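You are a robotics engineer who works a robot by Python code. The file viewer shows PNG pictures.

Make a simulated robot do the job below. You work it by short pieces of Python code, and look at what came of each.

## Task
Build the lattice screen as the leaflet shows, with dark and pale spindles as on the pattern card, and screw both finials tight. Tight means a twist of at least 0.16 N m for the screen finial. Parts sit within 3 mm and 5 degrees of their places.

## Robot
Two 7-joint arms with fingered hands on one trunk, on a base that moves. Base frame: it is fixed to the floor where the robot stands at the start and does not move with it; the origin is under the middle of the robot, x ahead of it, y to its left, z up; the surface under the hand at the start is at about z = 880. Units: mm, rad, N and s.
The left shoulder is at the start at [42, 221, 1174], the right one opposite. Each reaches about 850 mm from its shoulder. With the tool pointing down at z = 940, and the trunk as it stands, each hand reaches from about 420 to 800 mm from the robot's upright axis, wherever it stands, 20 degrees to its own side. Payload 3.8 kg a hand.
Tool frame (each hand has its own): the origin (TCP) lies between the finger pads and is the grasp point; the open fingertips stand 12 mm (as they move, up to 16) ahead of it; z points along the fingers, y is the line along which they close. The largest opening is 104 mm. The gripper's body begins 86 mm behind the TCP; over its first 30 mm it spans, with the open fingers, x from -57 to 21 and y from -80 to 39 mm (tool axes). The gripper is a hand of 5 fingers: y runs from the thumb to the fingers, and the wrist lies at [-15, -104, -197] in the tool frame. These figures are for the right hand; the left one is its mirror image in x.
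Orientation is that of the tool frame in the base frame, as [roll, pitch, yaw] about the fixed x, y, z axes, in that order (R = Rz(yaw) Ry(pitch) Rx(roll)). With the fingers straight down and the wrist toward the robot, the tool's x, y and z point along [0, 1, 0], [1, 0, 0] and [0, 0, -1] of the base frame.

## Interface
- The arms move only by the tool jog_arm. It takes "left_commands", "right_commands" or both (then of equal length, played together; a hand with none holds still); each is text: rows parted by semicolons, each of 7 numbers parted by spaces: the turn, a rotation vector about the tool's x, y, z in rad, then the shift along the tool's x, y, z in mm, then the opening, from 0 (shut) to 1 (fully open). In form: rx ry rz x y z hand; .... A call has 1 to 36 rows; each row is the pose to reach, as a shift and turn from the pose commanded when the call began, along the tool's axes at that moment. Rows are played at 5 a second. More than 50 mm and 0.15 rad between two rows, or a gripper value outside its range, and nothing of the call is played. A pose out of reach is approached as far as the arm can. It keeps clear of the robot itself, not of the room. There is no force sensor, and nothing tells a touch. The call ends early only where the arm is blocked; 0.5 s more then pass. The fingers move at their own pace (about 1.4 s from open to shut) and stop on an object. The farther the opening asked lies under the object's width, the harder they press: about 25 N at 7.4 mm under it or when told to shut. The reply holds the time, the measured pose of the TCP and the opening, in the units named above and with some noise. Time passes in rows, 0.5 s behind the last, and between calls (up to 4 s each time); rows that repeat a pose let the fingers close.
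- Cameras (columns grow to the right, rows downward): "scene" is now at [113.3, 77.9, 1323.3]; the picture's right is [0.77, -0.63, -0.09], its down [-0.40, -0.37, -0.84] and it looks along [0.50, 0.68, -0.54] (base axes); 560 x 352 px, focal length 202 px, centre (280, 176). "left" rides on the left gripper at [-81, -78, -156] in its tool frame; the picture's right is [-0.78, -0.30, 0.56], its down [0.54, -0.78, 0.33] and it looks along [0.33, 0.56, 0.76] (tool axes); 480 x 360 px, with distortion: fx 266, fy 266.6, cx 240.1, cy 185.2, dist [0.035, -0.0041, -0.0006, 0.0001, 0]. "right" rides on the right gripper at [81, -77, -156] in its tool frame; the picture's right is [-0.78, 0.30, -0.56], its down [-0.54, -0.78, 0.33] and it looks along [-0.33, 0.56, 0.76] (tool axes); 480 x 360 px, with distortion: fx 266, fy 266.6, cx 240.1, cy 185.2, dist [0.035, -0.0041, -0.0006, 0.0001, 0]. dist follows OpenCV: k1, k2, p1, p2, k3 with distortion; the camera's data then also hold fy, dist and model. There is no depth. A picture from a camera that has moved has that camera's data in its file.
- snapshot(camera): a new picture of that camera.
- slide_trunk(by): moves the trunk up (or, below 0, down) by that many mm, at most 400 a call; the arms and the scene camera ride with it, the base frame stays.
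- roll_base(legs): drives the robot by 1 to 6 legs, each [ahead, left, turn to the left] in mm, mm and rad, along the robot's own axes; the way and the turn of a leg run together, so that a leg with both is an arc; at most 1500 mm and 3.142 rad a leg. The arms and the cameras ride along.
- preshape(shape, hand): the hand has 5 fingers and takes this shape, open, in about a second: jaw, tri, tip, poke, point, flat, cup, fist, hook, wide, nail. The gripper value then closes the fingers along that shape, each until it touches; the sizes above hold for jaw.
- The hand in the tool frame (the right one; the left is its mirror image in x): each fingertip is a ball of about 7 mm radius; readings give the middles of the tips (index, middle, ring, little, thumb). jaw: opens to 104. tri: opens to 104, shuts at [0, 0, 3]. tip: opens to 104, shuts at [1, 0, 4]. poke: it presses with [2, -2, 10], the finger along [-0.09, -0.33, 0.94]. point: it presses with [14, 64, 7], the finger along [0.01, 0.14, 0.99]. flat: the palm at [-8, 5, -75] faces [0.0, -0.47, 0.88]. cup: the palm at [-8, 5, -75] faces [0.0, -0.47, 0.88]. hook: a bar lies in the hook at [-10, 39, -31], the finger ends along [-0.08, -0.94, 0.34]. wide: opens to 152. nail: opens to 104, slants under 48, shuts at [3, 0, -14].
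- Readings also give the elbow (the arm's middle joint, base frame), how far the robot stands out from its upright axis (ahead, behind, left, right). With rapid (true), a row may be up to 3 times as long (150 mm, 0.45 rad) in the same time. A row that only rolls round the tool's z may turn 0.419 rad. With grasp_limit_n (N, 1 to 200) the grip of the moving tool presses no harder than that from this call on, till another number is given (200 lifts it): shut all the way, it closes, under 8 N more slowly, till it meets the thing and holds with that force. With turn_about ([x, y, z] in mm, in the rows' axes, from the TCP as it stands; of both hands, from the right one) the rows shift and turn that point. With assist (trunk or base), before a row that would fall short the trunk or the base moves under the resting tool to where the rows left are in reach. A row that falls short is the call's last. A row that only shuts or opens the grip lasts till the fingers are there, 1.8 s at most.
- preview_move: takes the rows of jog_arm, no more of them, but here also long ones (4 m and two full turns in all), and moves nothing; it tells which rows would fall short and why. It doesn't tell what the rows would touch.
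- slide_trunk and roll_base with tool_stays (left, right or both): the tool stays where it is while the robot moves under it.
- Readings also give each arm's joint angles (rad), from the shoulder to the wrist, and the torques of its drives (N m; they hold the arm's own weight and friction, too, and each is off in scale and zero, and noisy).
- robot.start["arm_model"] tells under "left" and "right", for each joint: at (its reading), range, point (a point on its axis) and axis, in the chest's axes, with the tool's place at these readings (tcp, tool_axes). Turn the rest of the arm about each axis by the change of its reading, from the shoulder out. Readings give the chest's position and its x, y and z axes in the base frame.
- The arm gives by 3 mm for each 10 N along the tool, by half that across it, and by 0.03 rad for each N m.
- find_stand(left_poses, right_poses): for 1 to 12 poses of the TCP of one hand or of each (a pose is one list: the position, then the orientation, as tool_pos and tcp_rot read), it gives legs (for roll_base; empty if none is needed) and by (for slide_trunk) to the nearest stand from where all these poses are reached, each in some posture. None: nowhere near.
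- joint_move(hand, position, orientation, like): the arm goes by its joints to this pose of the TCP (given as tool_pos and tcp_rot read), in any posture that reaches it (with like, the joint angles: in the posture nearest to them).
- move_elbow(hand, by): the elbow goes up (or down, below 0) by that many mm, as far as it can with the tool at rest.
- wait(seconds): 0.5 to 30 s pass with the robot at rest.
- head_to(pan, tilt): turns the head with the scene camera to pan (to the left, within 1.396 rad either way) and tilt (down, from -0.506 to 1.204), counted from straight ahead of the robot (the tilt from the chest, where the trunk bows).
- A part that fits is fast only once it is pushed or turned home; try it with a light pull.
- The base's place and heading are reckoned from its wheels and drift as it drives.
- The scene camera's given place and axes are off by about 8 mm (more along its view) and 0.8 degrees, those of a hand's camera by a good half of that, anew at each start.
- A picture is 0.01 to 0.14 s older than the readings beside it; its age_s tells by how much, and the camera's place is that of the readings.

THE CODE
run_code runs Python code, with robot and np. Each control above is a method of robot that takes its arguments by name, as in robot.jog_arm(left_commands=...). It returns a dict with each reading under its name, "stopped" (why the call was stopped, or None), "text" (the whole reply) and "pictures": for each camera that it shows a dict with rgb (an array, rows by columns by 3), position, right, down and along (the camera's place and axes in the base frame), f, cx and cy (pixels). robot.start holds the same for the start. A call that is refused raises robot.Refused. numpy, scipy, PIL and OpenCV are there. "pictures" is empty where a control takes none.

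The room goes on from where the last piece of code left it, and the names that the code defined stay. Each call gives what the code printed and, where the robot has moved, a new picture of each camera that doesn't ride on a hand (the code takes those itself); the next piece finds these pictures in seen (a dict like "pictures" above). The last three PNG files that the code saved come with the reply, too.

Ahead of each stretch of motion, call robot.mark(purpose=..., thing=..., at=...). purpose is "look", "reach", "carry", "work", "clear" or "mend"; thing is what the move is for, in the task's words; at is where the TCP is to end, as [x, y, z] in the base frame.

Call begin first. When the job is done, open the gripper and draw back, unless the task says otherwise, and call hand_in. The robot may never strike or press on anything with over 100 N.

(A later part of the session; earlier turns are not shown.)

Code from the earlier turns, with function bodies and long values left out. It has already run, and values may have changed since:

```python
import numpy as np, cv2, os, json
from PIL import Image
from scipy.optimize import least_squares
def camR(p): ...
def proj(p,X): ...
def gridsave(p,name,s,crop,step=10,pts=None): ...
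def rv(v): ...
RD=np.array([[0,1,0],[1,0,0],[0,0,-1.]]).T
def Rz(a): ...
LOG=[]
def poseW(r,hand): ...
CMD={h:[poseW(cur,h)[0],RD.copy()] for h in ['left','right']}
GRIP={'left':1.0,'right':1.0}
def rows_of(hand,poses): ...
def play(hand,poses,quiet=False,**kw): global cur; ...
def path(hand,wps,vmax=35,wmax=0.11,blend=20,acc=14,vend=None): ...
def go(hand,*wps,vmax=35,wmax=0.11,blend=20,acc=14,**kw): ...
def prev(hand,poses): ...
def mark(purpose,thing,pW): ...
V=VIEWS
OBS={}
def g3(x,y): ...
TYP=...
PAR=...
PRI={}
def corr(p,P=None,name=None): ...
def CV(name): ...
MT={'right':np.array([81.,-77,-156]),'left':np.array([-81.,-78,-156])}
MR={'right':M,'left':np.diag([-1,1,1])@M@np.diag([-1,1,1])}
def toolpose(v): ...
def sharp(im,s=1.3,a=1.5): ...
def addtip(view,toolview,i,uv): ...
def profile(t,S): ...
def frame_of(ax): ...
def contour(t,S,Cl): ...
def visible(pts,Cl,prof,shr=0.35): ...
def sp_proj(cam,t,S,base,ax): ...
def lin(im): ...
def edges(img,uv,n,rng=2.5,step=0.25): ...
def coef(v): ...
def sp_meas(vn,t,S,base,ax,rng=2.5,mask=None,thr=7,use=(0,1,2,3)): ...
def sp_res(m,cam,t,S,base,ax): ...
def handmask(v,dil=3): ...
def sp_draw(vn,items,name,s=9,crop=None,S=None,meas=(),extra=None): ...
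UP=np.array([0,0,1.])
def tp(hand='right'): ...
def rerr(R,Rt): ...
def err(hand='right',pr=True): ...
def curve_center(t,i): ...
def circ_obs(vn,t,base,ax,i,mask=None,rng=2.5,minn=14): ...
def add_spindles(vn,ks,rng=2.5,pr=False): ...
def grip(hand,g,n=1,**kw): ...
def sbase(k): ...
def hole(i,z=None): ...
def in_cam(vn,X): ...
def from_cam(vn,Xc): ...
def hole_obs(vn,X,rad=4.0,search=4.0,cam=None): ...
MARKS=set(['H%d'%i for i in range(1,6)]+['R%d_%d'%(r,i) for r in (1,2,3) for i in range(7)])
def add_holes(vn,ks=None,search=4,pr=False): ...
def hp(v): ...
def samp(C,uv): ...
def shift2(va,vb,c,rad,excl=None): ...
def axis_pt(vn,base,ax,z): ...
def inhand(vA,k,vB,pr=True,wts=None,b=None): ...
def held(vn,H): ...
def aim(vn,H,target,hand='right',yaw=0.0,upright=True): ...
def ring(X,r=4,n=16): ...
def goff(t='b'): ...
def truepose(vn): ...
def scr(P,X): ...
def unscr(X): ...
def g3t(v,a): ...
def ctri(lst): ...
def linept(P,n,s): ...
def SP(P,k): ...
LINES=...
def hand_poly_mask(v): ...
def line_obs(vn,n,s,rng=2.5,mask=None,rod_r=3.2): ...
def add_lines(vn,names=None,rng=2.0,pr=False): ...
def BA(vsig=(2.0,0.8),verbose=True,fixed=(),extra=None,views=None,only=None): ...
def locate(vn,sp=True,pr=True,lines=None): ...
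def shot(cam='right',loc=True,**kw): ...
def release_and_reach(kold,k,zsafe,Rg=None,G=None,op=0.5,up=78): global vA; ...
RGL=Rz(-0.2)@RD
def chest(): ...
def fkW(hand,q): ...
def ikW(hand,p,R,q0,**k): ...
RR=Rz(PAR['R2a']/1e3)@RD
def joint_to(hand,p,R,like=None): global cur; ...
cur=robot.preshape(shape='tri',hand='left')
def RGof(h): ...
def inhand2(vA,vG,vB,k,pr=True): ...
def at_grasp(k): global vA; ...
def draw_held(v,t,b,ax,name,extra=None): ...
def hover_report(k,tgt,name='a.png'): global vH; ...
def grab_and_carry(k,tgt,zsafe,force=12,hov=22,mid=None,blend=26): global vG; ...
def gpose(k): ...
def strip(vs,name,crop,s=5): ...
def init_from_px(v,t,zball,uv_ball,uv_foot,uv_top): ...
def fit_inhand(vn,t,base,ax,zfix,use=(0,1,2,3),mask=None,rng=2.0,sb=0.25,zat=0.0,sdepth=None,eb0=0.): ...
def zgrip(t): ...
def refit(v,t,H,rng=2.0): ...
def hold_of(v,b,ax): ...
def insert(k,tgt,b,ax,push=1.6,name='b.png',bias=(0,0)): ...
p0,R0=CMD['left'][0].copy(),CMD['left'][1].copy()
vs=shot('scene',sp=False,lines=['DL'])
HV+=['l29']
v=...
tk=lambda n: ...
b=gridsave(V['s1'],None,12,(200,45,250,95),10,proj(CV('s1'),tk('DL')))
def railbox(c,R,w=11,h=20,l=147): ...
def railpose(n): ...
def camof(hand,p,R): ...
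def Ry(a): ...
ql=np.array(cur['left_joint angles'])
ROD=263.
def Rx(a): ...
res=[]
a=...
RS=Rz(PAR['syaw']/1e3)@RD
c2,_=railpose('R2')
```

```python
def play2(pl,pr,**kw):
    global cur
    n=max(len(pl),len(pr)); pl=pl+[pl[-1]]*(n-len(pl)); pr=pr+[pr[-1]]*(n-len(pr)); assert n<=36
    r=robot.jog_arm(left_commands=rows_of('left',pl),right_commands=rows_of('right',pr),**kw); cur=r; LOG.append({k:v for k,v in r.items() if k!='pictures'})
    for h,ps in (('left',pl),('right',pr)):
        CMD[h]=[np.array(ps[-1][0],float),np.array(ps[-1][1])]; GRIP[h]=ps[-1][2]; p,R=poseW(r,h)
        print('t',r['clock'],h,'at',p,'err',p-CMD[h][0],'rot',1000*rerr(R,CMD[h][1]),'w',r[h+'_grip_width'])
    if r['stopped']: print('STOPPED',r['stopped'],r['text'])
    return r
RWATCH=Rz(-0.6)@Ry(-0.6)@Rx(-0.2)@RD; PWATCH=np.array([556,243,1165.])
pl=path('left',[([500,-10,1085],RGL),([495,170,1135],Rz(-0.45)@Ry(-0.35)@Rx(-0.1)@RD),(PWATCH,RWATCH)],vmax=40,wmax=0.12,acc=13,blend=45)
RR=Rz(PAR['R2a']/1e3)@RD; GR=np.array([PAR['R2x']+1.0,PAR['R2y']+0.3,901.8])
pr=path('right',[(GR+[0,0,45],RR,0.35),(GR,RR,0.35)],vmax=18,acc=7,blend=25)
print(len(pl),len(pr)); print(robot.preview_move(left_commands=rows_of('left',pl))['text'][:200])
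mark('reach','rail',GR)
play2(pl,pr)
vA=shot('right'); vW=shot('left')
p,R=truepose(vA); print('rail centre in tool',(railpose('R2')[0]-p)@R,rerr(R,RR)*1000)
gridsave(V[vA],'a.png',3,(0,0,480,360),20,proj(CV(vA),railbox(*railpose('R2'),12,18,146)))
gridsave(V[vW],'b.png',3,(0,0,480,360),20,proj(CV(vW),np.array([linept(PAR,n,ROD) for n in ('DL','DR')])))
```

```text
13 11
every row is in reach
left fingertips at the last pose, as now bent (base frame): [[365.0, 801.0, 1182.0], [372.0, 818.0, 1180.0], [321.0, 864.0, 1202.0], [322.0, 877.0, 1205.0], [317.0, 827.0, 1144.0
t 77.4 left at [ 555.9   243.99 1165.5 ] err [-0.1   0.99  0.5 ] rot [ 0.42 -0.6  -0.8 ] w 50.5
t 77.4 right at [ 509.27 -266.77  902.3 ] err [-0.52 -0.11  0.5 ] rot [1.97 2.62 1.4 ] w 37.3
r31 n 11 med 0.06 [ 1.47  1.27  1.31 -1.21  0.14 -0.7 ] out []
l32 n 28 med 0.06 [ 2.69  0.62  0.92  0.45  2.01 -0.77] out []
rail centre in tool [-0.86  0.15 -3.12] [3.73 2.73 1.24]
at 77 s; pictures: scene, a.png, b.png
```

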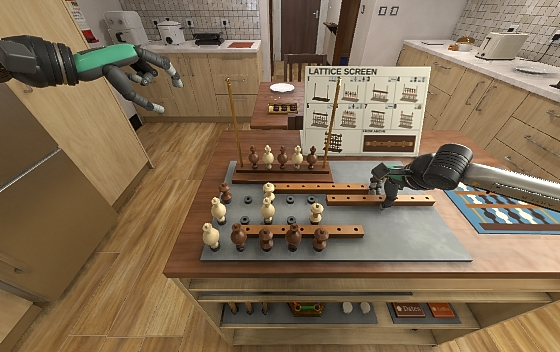

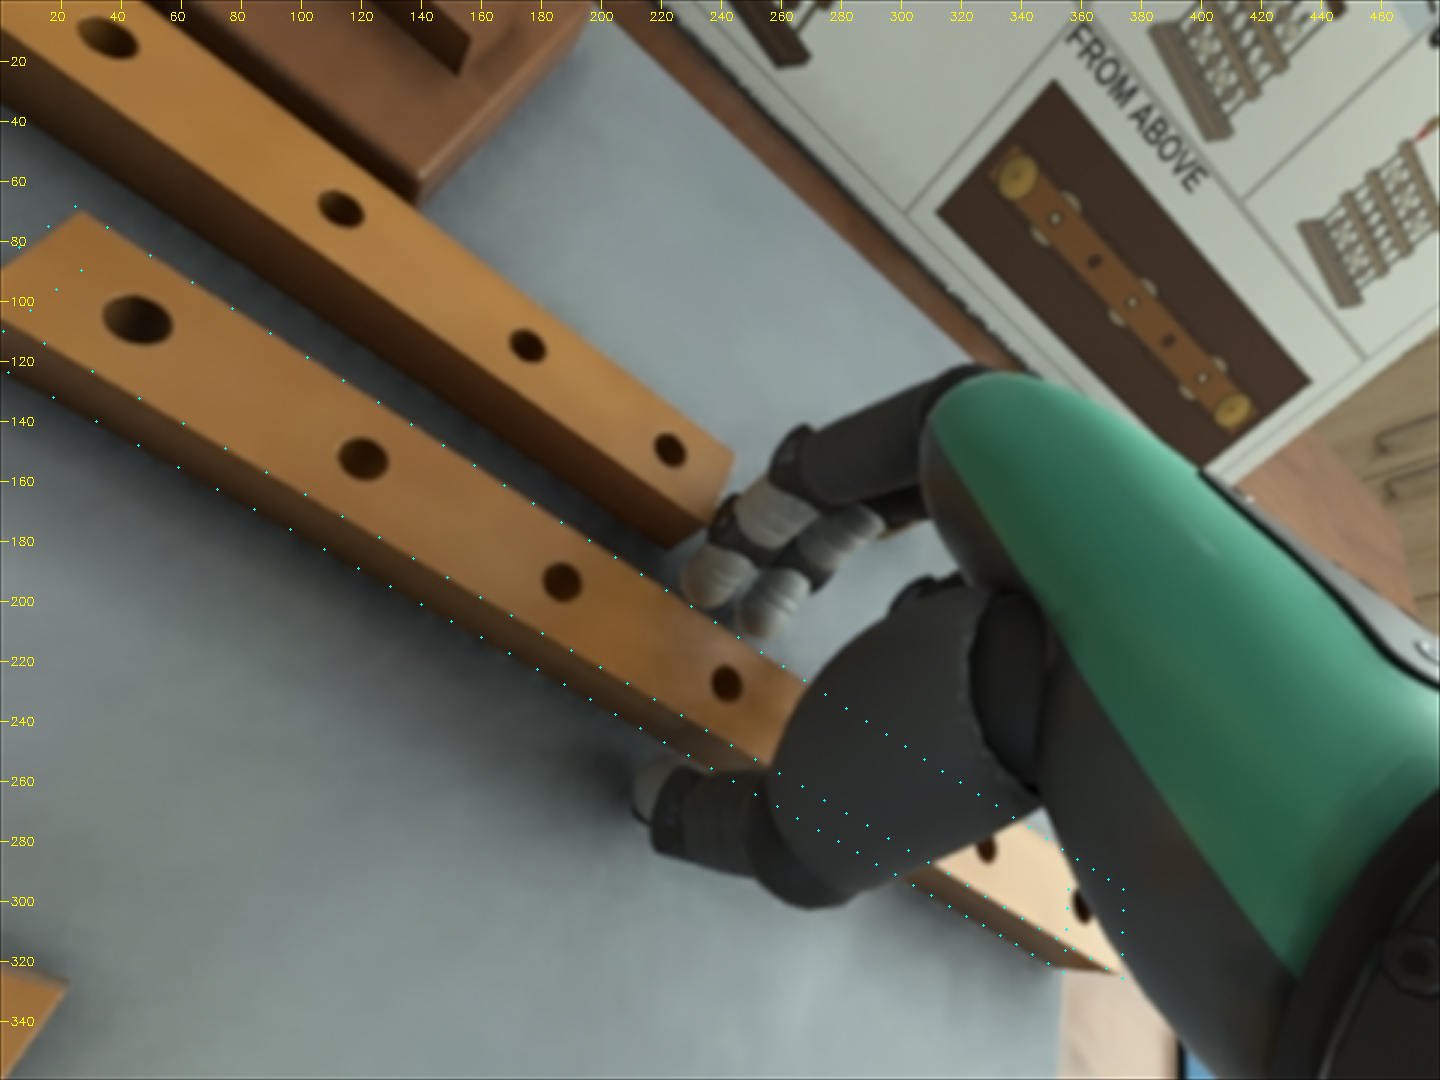

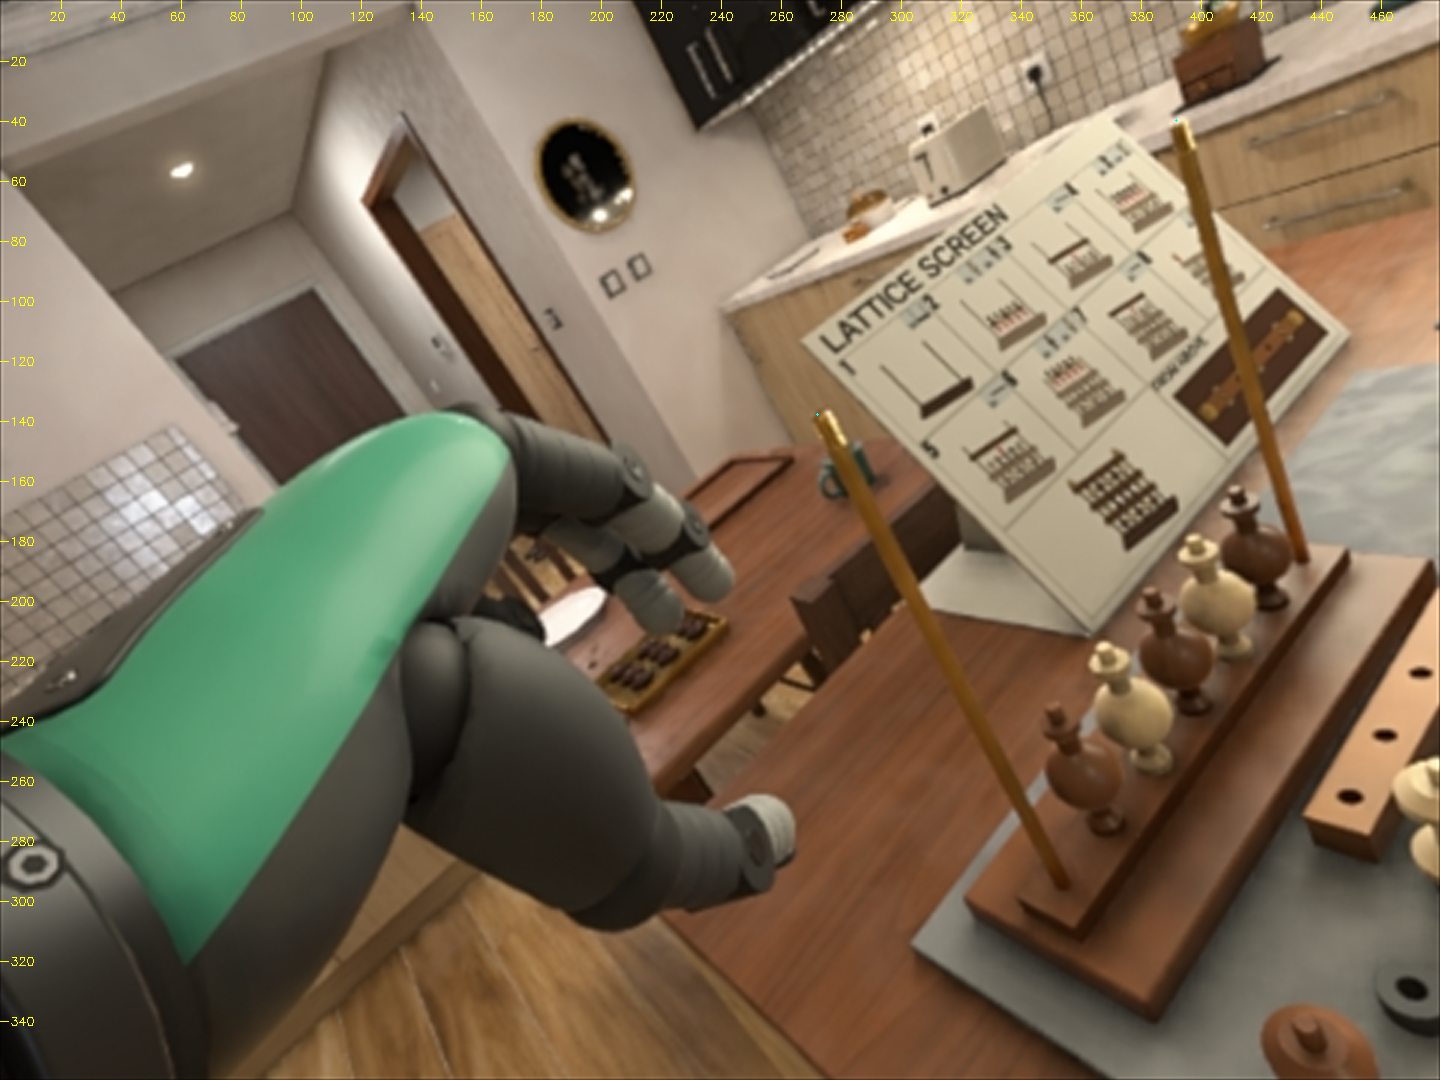

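```python
HV+=[vA,vW]
for k in ['dLx','dLy','dRx','dRy']: PRI[k]=(0,4)
add_lines(vW,['DL','DR'],rng=3.5,pr=True)
D,sd=BA(verbose=False); add_lines(vW,rng=1.5,pr=True); D,sd=BA(verbose=False)
print('  '.join('%s=%.2f(%.2f)'%(k,PAR[k],sd[k]) for k in sd if '/' not in k and k[:2] not in TYP and sd[k]<100))
print([PAR['%s/%d'%(vW,i)] for i in range(6)])
def rodring(n,z=None,r=3.75): return ring(linept(PAR,n,ROD if z is None else z),r,12)
a=gridsave(V[vW],None,14,(255,122,305,172),10,proj(CV(vW),np.vstack([rodring('DL'),rodring('DL',248)])))
b=gridsave(V[vW],None,14,(372,25,422,75),10,proj(CV(vW),np.vstack([rodring('DR'),rodring('DR',248)])))
Image.fromarray(np.hstack([a,b])).save('a.png')
RL={'w':12.,'h':18.,'l':145.,'rm':4.0,'re':4.4}
HY=np.array([128,88,44,0,-44,-88,-128.])
def rail_model(S):
    P=[];T=[];I=[]
    a=np.linspace(0,2*np.pi,20,endpoint=False)
    for i,y in enumerate(HY):
        r=S['re'] if i in(0,6) else S['rm']; P.append(np.c_[r*np.cos(a),y+r*np.sin(a),0*a]); T.append(np.c_[-np.sin(a),np.cos(a),0*a]); I+=[i]*len(a)
    ys=np.arange(-140,141,7.); o=np.ones_like(ys)
    for j,(x,z) in enumerate([(-S['w'],0),(S['w'],0),(-S['w'],-S['h'])]):
        P.append(np.c_[x*o,ys,z*o]); T.append(np.c_[0*o,o,0*o]); I+=[10+j]*len(ys)
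    xs=np.linspace(-9,9,7); o=np.ones_like(xs)
    for j,(y,z) in enumerate([(S['l'],0),(S['l'],-S['h'])]):
        P.append(np.c_[xs,y*o,z*o]); T.append(np.c_[o,0*o,0*o]); I+=[20+j]*len(xs)
    zs=np.linspace(-15,-3,5); o=np.ones_like(zs)
    for j,(x,y) in enumerate([(S['w'],S['l']),(-S['w'],-S['l'])]):
        P.append(np.c_[x*o,y*o,zs]); T.append(np.c_[0*o,0*o,o]); I+=[30+j]*len(zs)
    return np.vstack(P),np.vstack(T),np.array(I)
RAILMASK=np.zeros((360,480),np.uint8)
cv2.fillPoly(RAILMASK,[(np.array([(1440,680),(1200,460),(990,350),(930,362),(760,420),(680,520),(655,600),(700,640),(770,650),(780,690),(745,750),(690,725),(620,735),(615,840),(745,890),(810,925),(900,885),(1035,822),(1165,1080),(1440,1080)])/3.).round().astype(np.int32)],1)
def rail_meas(vn,c,R,S,rng,use=None,mask=None):
    cam=CV(vn); P,T,I=rail_model(S); uv=proj(cam,c+P@R.T); n=proj(cam,c+(P+0.1*T)@R.T)-uv; n=np.c_[n[:,1],-n[:,0]]; n/=np.linalg.norm(n,axis=1,keepdims=True)
    H,W_=V[vn]['rgb'].shape[:2]; ok=(uv[:,0]>4)&(uv[:,0]<W_-5)&(uv[:,1]>4)&(uv[:,1]<H-5)
    Cl=(cam['position']-c)@R
    if Cl[1]<S['l']+20: ok&=~np.isin(I,(21,30))
    if use is not None: ok&=np.isin(I,use)
    if mask is not None: ok&=~mask[np.clip(uv[:,1].round().astype(int),0,H-1),np.clip(uv[:,0].round().astype(int),0,W_-1)]
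    idx=np.where(ok)[0]; off,mag,ok=edges(coef(V[vn]),uv[idx],n[idx],rng); ok&=mag>9; idx=idx[ok]
    return dict(v=vn,idx=idx,tgt=uv[idx]+n[idx]*off[ok,None],n=n[idx],w=np.clip(mag[ok]/30,0.25,1),ids=I[idx])
def rail_fit(vns,c,R,free=(),prior=(5,5,5,30,30,30),rng=3.0,use=None,masks=None,pr=True):
    x=np.zeros(6+len(free)); x[6:]=[RL[k] for k in free]; prior=np.array(prior,float)
    def un(x):
        S=dict(RL); S.update(zip(free,x[6:])); return c+x[:3],rv(x[3:6]/1e3)@R,S
    for it in range(4):
        ms=[rail_meas(v,*un(x),rng if it<2 else 1.5,use if not isinstance(use,dict) else use.get(v),(masks or {}).get(v,RAILMASK>0 if V[v]['cam']=='right' else None)) for v in vns]; cams=[CV(v) for v in vns]
        fs=0.8 if it<2 else 0.25
        def f(x):
            c_,R_,S=un(x); P=rail_model(S)[0]; out=[]
            for m,cam in zip(ms,cams):
                r=((proj(cam,c_+P[m['idx']]@R_.T)-m['tgt'])*m['n']).sum(1); out.append(np.sign(r)*np.sqrt(fs*fs*np.log1p(r*r/fs/fs))*m['w']/0.4)
            return np.concatenate(out+[x[:6]/prior])
        s=least_squares(f,x+1e-6); x=s.x
    sd=np.sqrt(np.diag(np.linalg.inv(s.jac.T@s.jac)))
    if pr: print('rail fit',x,'sd',sd,'n',[len(m['idx']) for m in ms],'med %.2f'%np.median(np.abs(s.fun)*0.4))
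    return un(x),ms
def rail_draw(vn,c,R,name,s=3,crop=(0,0,480,360),ms=(),extra=None):
    P,T,I=rail_model(RL); o=gridsave(V[vn],None,s,crop,20 if s<5 else 10,proj(CV(vn),c+P@R.T))
    def dot(q,col): cv2.circle(o,(int((q[0]-crop[0]+0.5)*s),int((q[1]-crop[1]+0.5)*s)),1,col,-1)
    for m in ms:
        if m['v']==vn:
            for q in m['tgt']: dot(q,(255,0,0))
    if extra is not None:
        for q in proj(CV(vn),extra): dot(q,(0,255,0))
    if name: Image.fromarray(o).save(name)
    return o
(c,R,S),ms=rail_fit([vA],*railpose('R2'),free=('w','h','l','rm','re'),prior=(.1,.1,.1,.5,.5,.5))
RL.update(S); print(RL)
(c,R,S),ms=rail_fit([vA],*railpose('R2'))
rail_draw(vA,c,R,'b.png',4,(0,50,390,340),ms)
```

```text
l32 {'DL': [(15, -0.16, 3.74), (40, -0.17, 3.76), (65, -0.21, 3.72), (90, -0.24, 3.68), (190, -0.5, 4.22)], 'DR': [(40, 0.22, 3.65), (65, 0.15, 3.69), (190, 0.02, 3.86)]}
l32 {'SF': [(-130, 0.01), (-104, 0.03), (-78, 0.03), (-52, -0.05), (-26, -0.03), (0, 0.01), (26, 0.02), (52, 0.05), (78, 0.08), (104, 0.02), (130, 0.02)], 'PB': [(140, -0.08)], 'ML': [(40, 0.13), (80, 0.04)], 'MB': [(-400, -0.2), (-340, 0.3), (120, -0.02), (170, -0.0)], 'DL': [(15, -0.14, 3.74), (40, -0.12, 3.75), (65, -0.12, 3.72), (90, -0.11, 3.67), (190, -0.2, 4.22)], 'DR': [(40, 0.12, 3.64), (65, 0.05, 3.69), (190, -0.02, 3.86)]}
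sx=624.57(0.82)  sy=0.72(0.65)  syaw=-6.97(1.14)  sz=915.53(0.71)  p=44.00(0.02)  e=39.99(0.03)  rz=905.67(0.70)  R1x=550.93(0.81)  R1y=-103.18(0.64)  R1a=11.69(1.11)  R2x=507.25(0.85)  R2y=-266.75(0.66)  R2a=11.62(1.19)  R3x=405.01(0.80)  R3y=-45.61(0.64)  R3a=11.08(1.13)  mright0=-13.34(0.84)  mright1=4.16(0.75)  mright2=-4.00(0.97)  mright3=-0.99(0.64)  mright4=4.38(0.71)  mright5=4.52(0.86)  mleft0=0.43(1.09)  mleft1=4.26(1.00)  mleft2=-1.53(1.03)  mleft3=2.78(0.73)  mleft4=2.09(0.71)  mleft5=-4.52(0.86)  mscene0=-9.29(1.71)  mscene1=-9.06(1.56)  mscene2=-7.44(1.24)  mscene3=-1.41(0.98)  mscene4=6.14(1.05)  mscene5=-1.02(1.00)  fox=-0.14(0.61)  foy=-0.80(0.59)  foz=-0.07(0.61)  zball=932.02(0.71)  zcol=966.98(0.71)  zs1=942.05(0.71)  zs0=906.82(0.72)  zh=896.83(0.71)  sw=16.22(0.04)  pb=47.20(0.18)  pz=904.67(0.72)  mz=885.26(0.72)  mly=183.86(0.65)  mla=11.79(1.14)  mbx=698.85(0.84)  pl=154.50(2.00)  dLx=-1.91(1.88)  dLy=-0.38(1.00)  dRx=-0.24(1.92)  dRy=0.25(1.03)  dL0x=-0.03(0.11)  dL0y=0.12(0.08)  dR0x=0.00(0.12)  dR0y=0.17(0.10)
[np.float64(1.7077378455871859), np.float64(0.038877466692474084), np.float64(0.3084435527677163), np.float64(0.36256661597106155), np.float64(1.2527121842091107), np.float64(-0.194213184254603)]
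rail fit [  0.04  -0.     0.07  -0.    -0.01   0.39  12.05  19.55 144.95   4.19   4.54] sd [0.05 0.04 0.07 0.44 0.5  0.33 0.04 0.24 0.1  0.04 0.05] n [183] med 0.06
{'w': np.float64(12.04908687846635), 'h': np.float64(19.55252124265796), 'l': np.float64(144.94907219746634), 'rm': np.float64(4.185433283799023), 're': np.float64(4.539847528345305)}
rail fit [ 0.08 -0.04  0.03  1.8   0.35  1.56] sd [0.06 0.05 0.1  1.22 4.29 0.66] n [183] med 0.07
at 77 s; pictures: a.png, b.png
```

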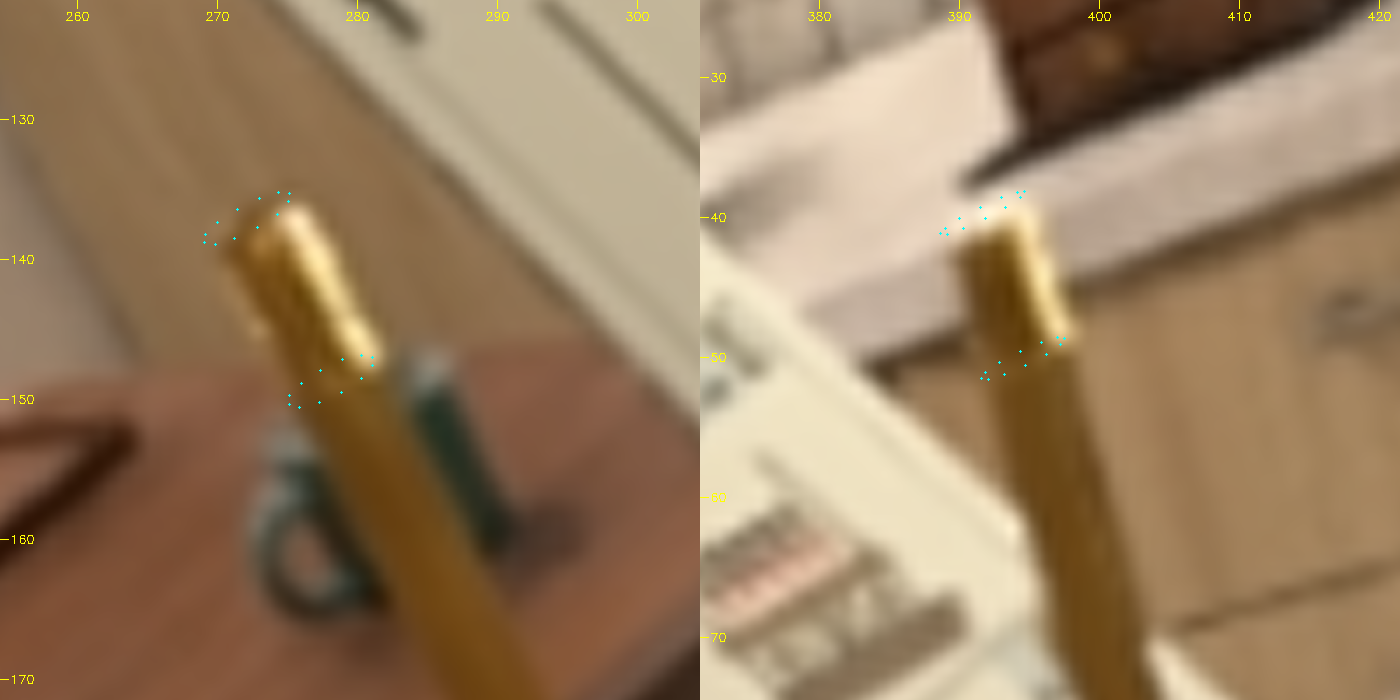

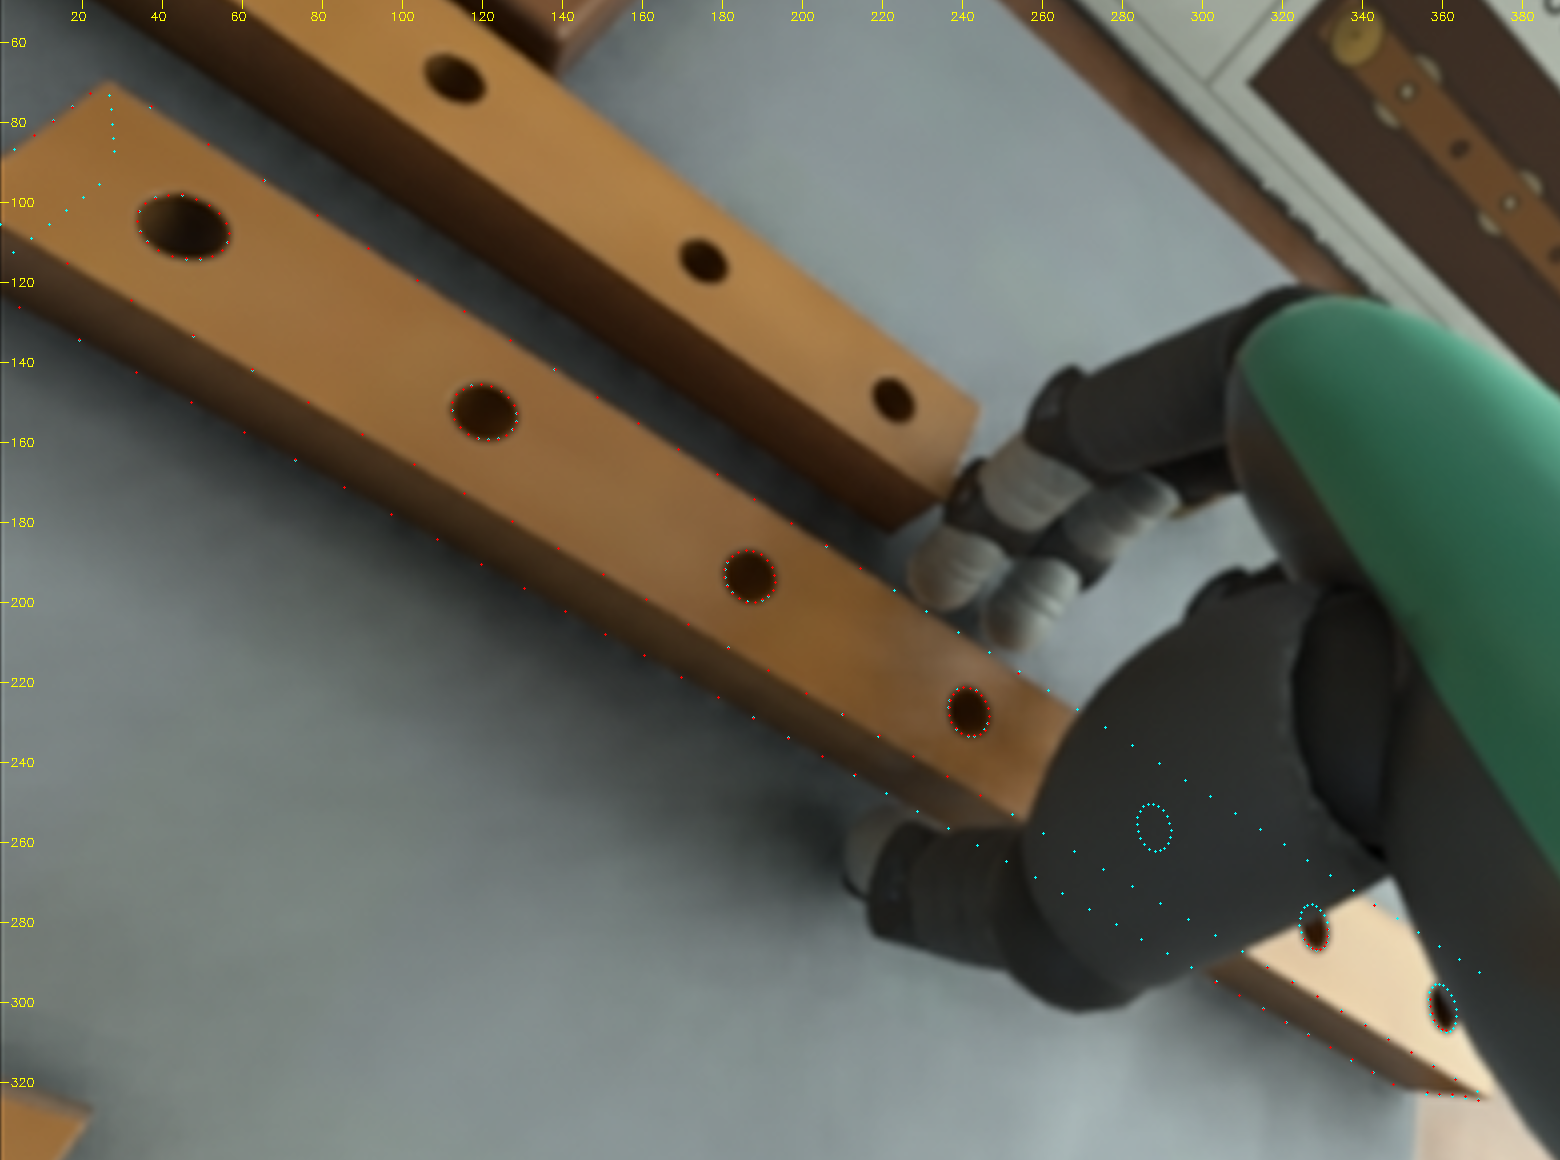

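```python
ROD=261.5
def rail_hold(v,c,R): cam=CV(v); return in_cam(v,c),camR(cam).T@R
def rail_held(v,H): return from_cam(v,H[0]),camR(CV(v))@H[1]
def rail_aim(c,R,cT,RT=None):
    RT=Rz(PAR['syaw']/1e3) if RT is None else RT
    dR=RT@R.T; p,R0=CMD['right']; return cT+dR@(p-c),dR@R0
def drop_rail(n):
    for i in range(7): MARKS.discard('%s_%d'%(n,i))
grip('right',0.0,grasp_limit_n=25); print(cur['right_fingertips'])
drop_rail('R2'); vG=shot('right')
(c,R,S),ms=rail_fit([vG],*railpose('R2'),prior=(3,3,0.5,5,20,20),rng=4)
HR=rail_hold(vG,c,R)
def rodmid(z): return (linept(PAR,'DL',z)+linept(PAR,'DR',z))/2
cT=rodmid(ROD)+[0,0,RL['h']+9]
pT,RT=rail_aim(c,R,cT); print(pT,rerr(RT,RD)*1000)
p0,R0=CMD['right'][0].copy(),CMD['right'][1].copy()
ps=path('right',[(p0+[0,0,115],R0),([545,-50,pT[2]+8],RT),(pT+[-25,0,16],RT),(pT+[0,0,14],RT),(pT,RT)],vmax=34,acc=7,blend=45)
print(len(ps),prev('right',ps)[:300])
```

```text
t 78.7 right at [ 509.15 -266.84  902.1 ] err [-0.64 -0.18  0.3 ] rot err mrad [1.97 2.62 1.4 ] w 18.5
[[9.7, 13.5, 4.0], [-8.4, 14.1, 4.4], [-24.3, -7.3, -57.0], [-36.8, -7.8, -63.9], [0.4, -20.3, 2.2]]
r33 n 7 med 0.03 [-0.05  1.76  0.54 -0.91  0.17 -0.39] out []
rail fit [-0.37 -0.27  0.35  0.31  7.43 13.04] sd [0.05 0.05 0.1  1.18 4.69 0.64] n [170] med 0.07
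[ 627.23    1.12 1201.39] [ -0.42  -7.43 -20.83]
21 every row is in reach
right fingertips at the last pose, as now bent (base frame): [[485.0, 617.0, 1198.0], [490.0, 600.0, 1198.0], [473.0, 580.0, 1259.0], [475.0, 568.0, 1266.0], [455.0, 600.0, 1198.0]]
at 79 s; pictures: scene
```

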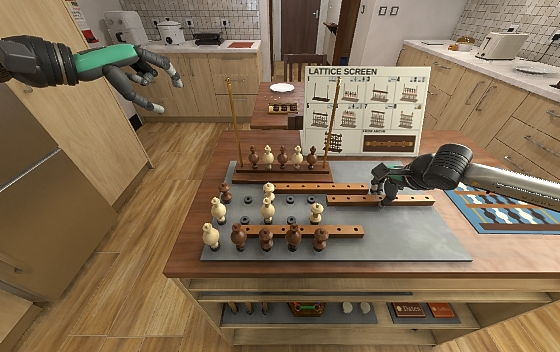

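```python
mark('carry','rail',rodmid(70+RL['h']-3))
go('right',(p0+[0,0,115],R0),([545,-50,pT[2]+8],RT),(pT+[-25,0,16],RT),(pT+[0,0,11],RT),vmax=34,acc=7,blend=45)
def rail_report(tag='',both=True,pr=True):
    global vR,vW,HR
    vR=shot('right',pr=pr); c,R=rail_held(vR,HR)
    (c,R,S),ms=rail_fit([vR],c,R,rng=4,pr=pr); HR=rail_hold(vR,c,R)
    def rep(c,R,nm):
        out=[]
        for n,y in (('DL',128),('DR',-128)):
            X=c+R@[0,y,-RL['h']]; z=X[2]-PAR['sz']; d=X-linept(PAR,n,min(z,ROD)); out.append(d)
        print(nm,'left hole-rod',out[0],'right',out[1],'tilt mrad',R[:2,2]*1000,'bottom over base %.1f'%(c[2]-RL['h']-PAR['sz']))
    rep(c,R,'right cam:')
    if both:
        vW=shot('left',pr=pr); (c2,R2,S),ms2=rail_fit([vR,vW],c,R,rng=2.5,pr=pr); rep(c2,R2,'both cams:')
        return (c,R),(c2,R2),ms2
    return (c,R),None,ms
A,B,ms=rail_report()
rr=np.vstack([rodring('DL'),rodring('DR')]+[np.array([linept(PAR,n,z) for z in range(0,262,10)]) for n in('DL','DR')])
rail_draw(vR,*A,'a.png',3,ms=ms,extra=rr); rail_draw(vW,*A,'b.png',7,(235,0,425,175),ms,extra=rr)
```

```text
t 83.0 right at [ 627.72    0.79 1212.6 ] err [ 0.49 -0.33  0.21] rot err mrad [-1.61  2.87  4.03] w 15.7
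r34 n 29 med 0.15 [-0.35  1.86  2.4  -0.61 -0.31 -0.95] out ['L:PB:-70', 'L:PB:-35', 'L:PB:0', 'L:PB:70']
rail fit [  0.22  -0.49  -0.03 -11.17   2.47 -11.91] sd [0.05 0.05 0.11 1.26 5.05 0.62] n [168] med 0.07
right cam: left hole-rod [ 3.05  0.27 17.03] right [ 0.47  0.1  21.32] tilt mrad [ 2.81 16.7 ] bottom over base 280.7
l35 n 28 med 0.07 [ 1.66  0.15  0.38  0.3   1.2  -0.25] out []
rail fit [-0.04 -0.1  -0.01  3.59 -5.02  1.39] sd [0.05 0.04 0.06 0.63 3.96 0.47] n [168, 206] med 0.14
both cams: left hole-rod [ 2.94  0.25 17.49] right [ 0.7   0.06 20.84] tilt mrad [-2.23 13.11] bottom over base 280.7
at 83 s; pictures: scene, a.png, b.png
```

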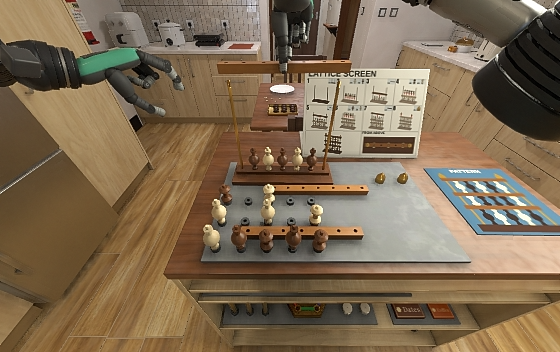

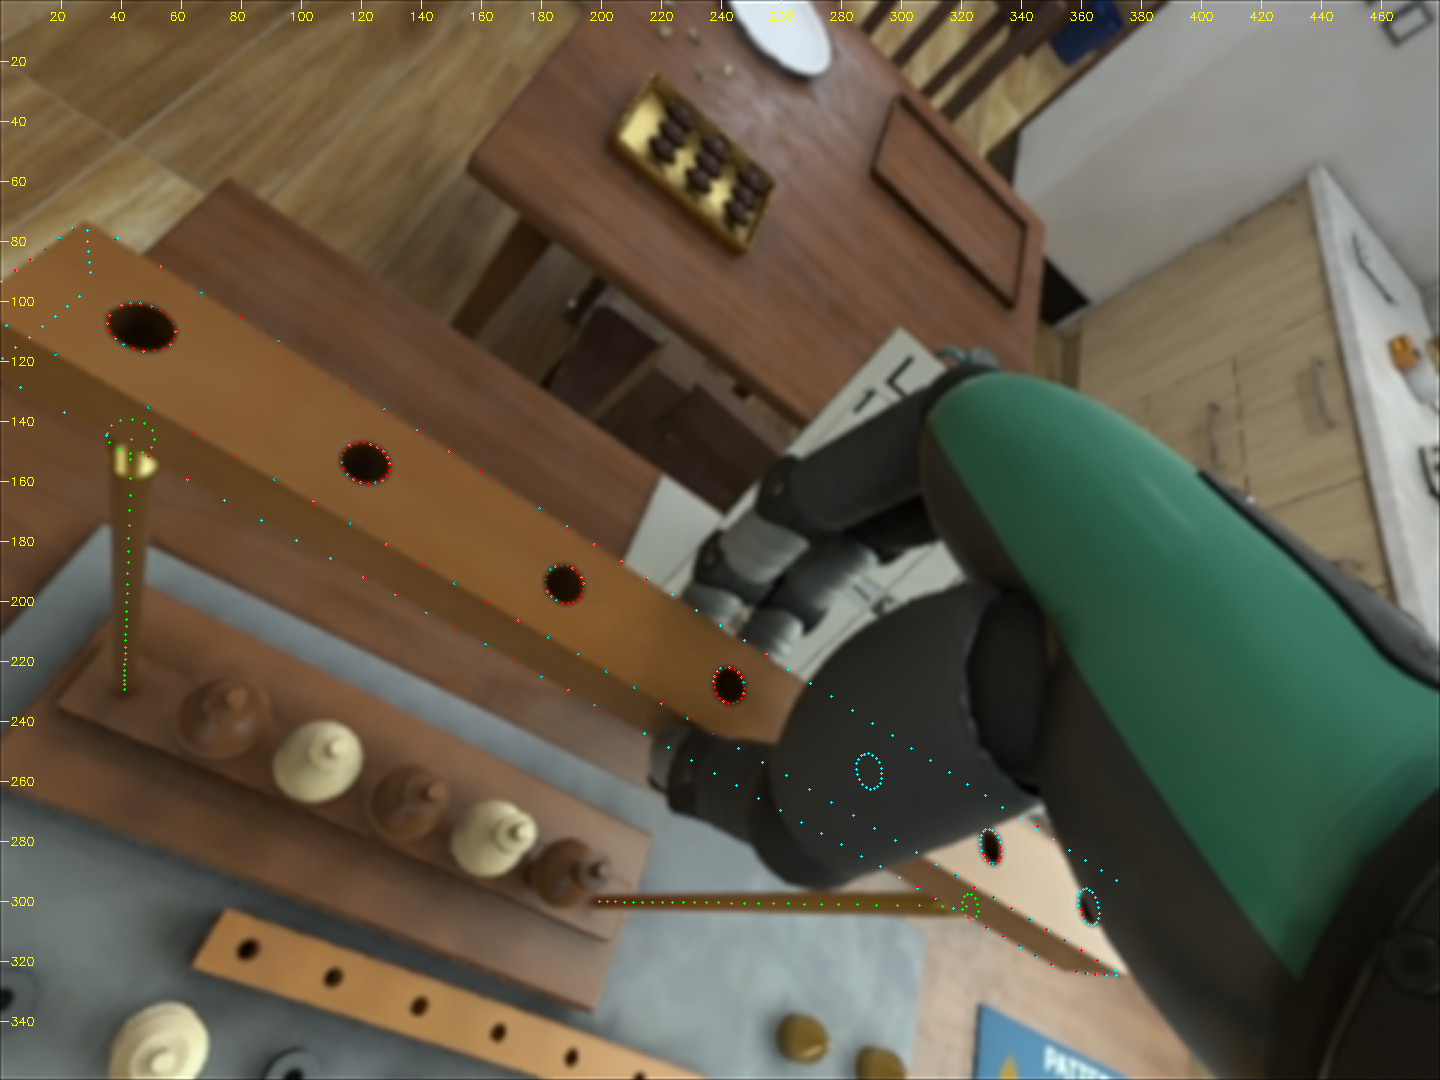

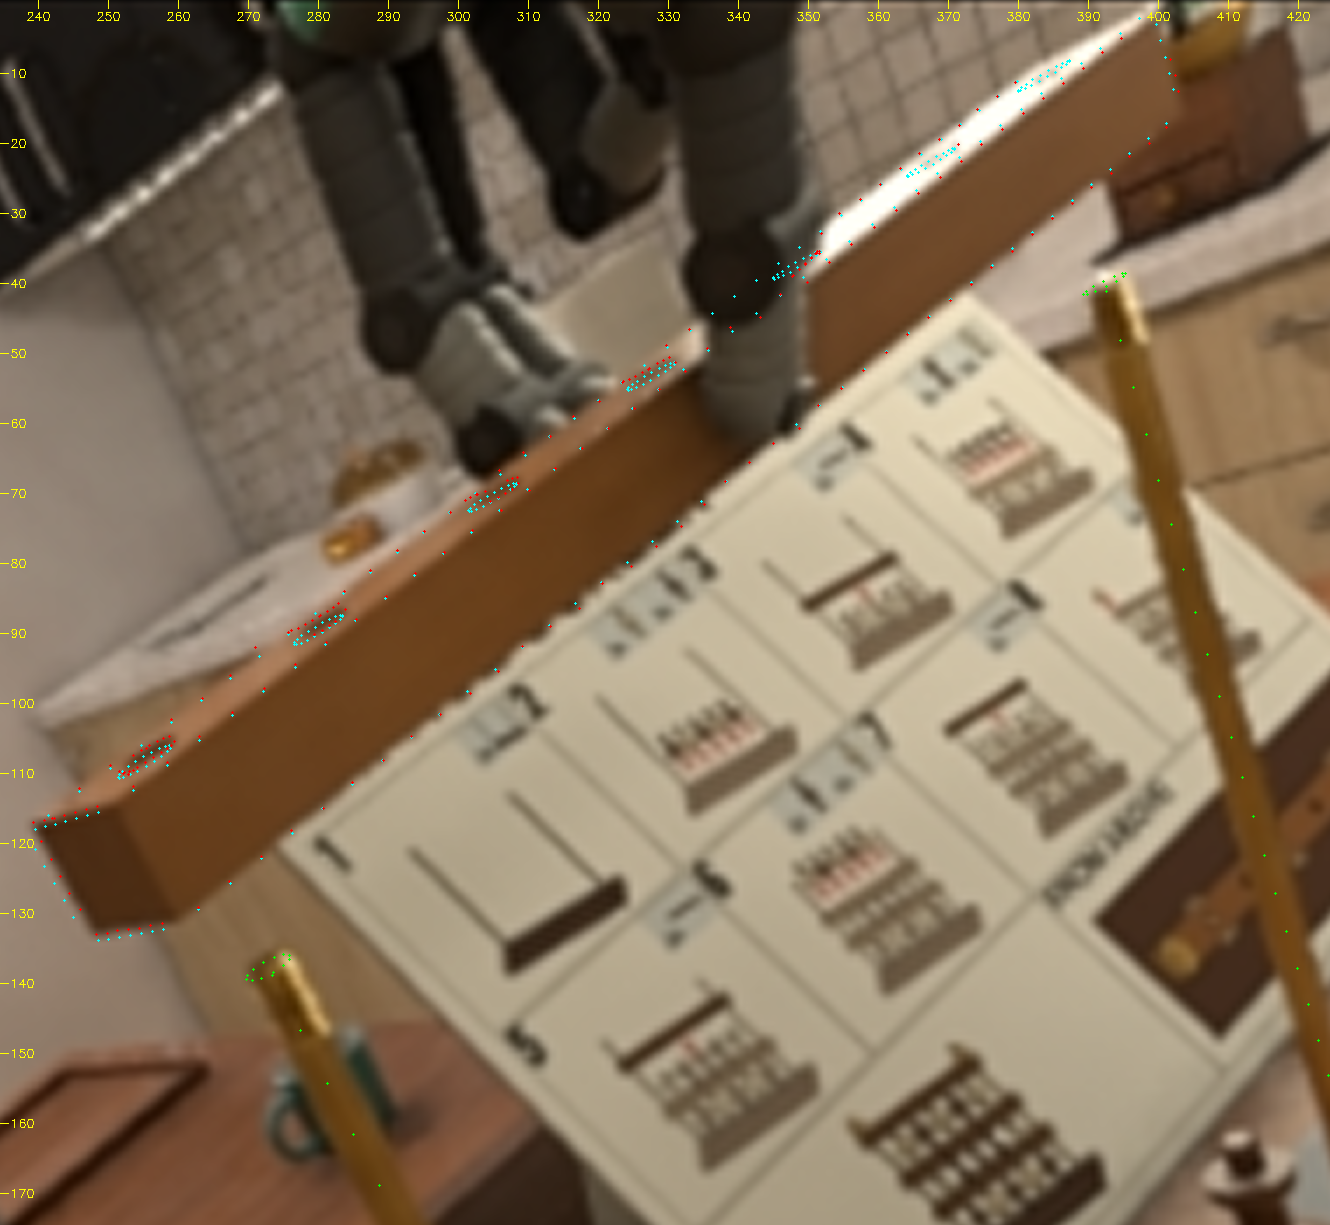

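```python
LINES['DL']=np.arange(15,243,12); LINES['DR']=np.arange(15,243,12)
def rodmask(vn,c,R):
    P,T,I=rail_model(RL); m=np.zeros((360,480),np.uint8); box=np.array([[x,y,z] for x in(-13,13) for y in np.linspace(-147,147,9) for z in(1,-21)])
    cv2.fillConvexPoly(m,cv2.convexHull(proj(CV(vn),c+box@R.T).round().astype(np.int32)),1); return cv2.dilate(m,np.ones((5,5),np.uint8))>0
hand_poly_mask0=hand_poly_mask
def hand_poly_mask(v):
    m=(RAILMASK>0) if (v['cam']=='right' and v['w']<22) else hand_poly_mask0(v)
    if v['cam']=='right' and v['w']<22: m=m.copy(); m[297:312,190:300]=False
    return m|v['extra_mask'] if 'extra_mask' in v else m
for v in (vR,vW): V[v]['extra_mask']=rodmask(v,*B)
HV+=[vR,vW]
for it in range(2):
    for v in (vR,vW,'l32','r0','r6','r8','l21','l24','l29'): add_lines(v,['DL','DR'] if v not in(vR,) else ['DL','DR','SF','ML','MB'],rng=2.0,pr=(it==1 and v in(vR,vW)))
    for k in [k for k in OBS if k[0]==vR and k[1].startswith('L:PB')]: del OBS[k]
    D,sd=BA(verbose=False)
print('  '.join('%s=%.2f(%.2f)'%(k,PAR[k],sd[k]) for k in sd if k[0] in 'ds' and '/' not in k))
for v in (vR,vW): print(v,np.array([PAR['%s/%d'%(v,i)] for i in range(6)]))
def rep(c,R,nm=''):
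    out=[]
    for n,y in (('DL',128),('DR',-128)):
        X=c+R@[0,y,-RL['h']]; z=X[2]-PAR['sz']; out.append(X-linept(PAR,n,min(z,ROD)))
    print(nm,'left hole-rod',out[0],'right',out[1],'tilt mrad',R[:2,2]*1000,'bottom over base %.1f'%(c[2]-RL['h']-PAR['sz']))
(c,R,S),ms=rail_fit([vR],*rail_held(vR,HR)); A=(c,R); rep(c,R,'right')
(c,R,S),ms=rail_fit([vR,vW],c,R,use={vW:(10,12,20,21,30,31)}); B=(c,R); rep(c,R,'both')
(c,R,S),ms_=rail_fit([vR,vW],c,R,free=('h',),use={vW:(10,12,20,21,30,31)}); rep(c,R,'both, h free')
def rodsides(vn):
    cam=CV(vn); P=[]
    for n in('DL','DR'):
        for z in list(range(5,262,8)):
            X=linept(PAR,n,z); w=np.cross(UP,X-cam['position']); w/=np.linalg.norm(w); P+=[X+3.72*w,X-3.72*w]
        P+=list(rodring(n))
    return np.array(P)
a=rail_draw(vR,*B,None,8,(10,90,80,190),extra=rodsides(vR)); b=rail_draw(vR,*B,None,8,(270,250,385,350),extra=rodsides(vR)); Image.fromarray(np.hstack([a,b])).save('a.png')
a=rail_draw(vW,*B,None,11,(232,95,302,175),extra=rodsides(vW)); b=rail_draw(vW,*B,None,11,(360,0,425,80),extra=rodsides(vW)); Image.fromarray(np.hstack([a,b])).save('b.png')
```

```text
r34 {'DL': [(27, -0.27, 3.49), (39, -0.13, 3.52), (51, -0.01, 3.5), (99, -0.0, 3.5), (111, -0.16, 3.54), (147, -0.01, 3.7), (159, -0.09, 3.75), (171, -0.07, 3.7), (183, -0.16, 3.69), (219, 0.14, 3.54), (231, 0.14, 3.57)], 'DR': [(15, 0.02, 3.35), (27, 0.05, 3.34), (39, 0.04, 3.33), (51, 0.03, 3.32), (63, -0.01, 3.37), (75, -0.03, 3.43), (87, -0.05, 3.47), (99, -0.05, 3.53), (111, -0.02, 3.55), (123, 0.04, 3.59), (135, 0.1, 3.6), (147, 0.09, 3.6), (159, 0.08, 3.69), (171, 0.02, 3.66), (207, 0.03, 3.55), (219, 0.09, 3.59)], 'SF': [(-130, -0.34), (-104, -0.3), (-26, -0.11), (26, -0.14), (78, -0.07), (104, -0.03), (130, 0.01)], 'ML': [(80, -0.02)],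 'MB': [(-60, 0.04), (0, -0.03), (60, 0.01), (120, -0.01)]}
l35 {'DL': [(15, -0.05, 3.72), (27, -0.09, 3.67), (39, -0.07, 3.7), (51, -0.06, 3.72), (63, -0.07, 3.73), (75, -0.04, 3.72), (87, -0.03, 3.71), (99, 0.0, 3.67), (195, -0.03, 4.12), (219, 0.07, 3.66), (231, -0.14, 4.08)], 'DR': [(39, 0.08, 3.62), (51, 0.04, 3.68), (63, -0.0, 3.7), (75, 0.04, 3.73), (87, -0.02, 3.86), (195, -0.05, 3.88), (207, -0.03, 3.74)]}
sx=624.09(0.73)  sy=0.66(0.61)  syaw=-6.27(1.04)  sz=915.91(0.66)  sw=16.21(0.04)  dLx=-2.06(1.41)  dLy=-0.17(0.68)  dRx=0.82(1.32)  dRy=-0.05(0.97)  dL0x=-0.02(0.10)  dL0y=0.11(0.07)  dR0x=-0.04(0.10)  dR0y=0.22(0.09)
r34 [-0.09  0.5   1.73 -0.99 -0.36 -0.43]
l35 [ 1.15  0.09  0.3   0.31  0.97 -0.13]
rail fit [-0.01  0.    0.02 -0.28  0.1  -0.07] sd [0.06 0.05 0.11 1.28 5.06 0.62] n [169] med 0.07
right left hole-rod [ 2.86  0.22 17.63] right [-0.17  0.1  21.91] tilt mrad [ 1.82 16.69] bottom over base 281.3
rail fit [ 0.15 -0.06 -0.44  3.25 -7.37  1.05] sd [0.06 0.04 0.08 0.75 4.49 0.52] n [172, 104] med 0.12
both left hole-rod [ 3.03  0.23 17.62] right [ 0.25  0.09 21.04] tilt mrad [-5.57 13.44] bottom over base 280.8
rail fit [-0.06  0.01  0.15 -0.95 -1.88 -0.33 19.73] sd [0.06 0.04 0.1  0.76 4.58 0.51 0.11] n [170, 104] med 0.11
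both, h free left hole-rod [ 3.06  0.22 17.65] right [ 0.18  0.08 21.3 ] tilt mrad [-7.44 14.39] bottom over base 281.0
at 83 s; pictures: a.png, b.png
```

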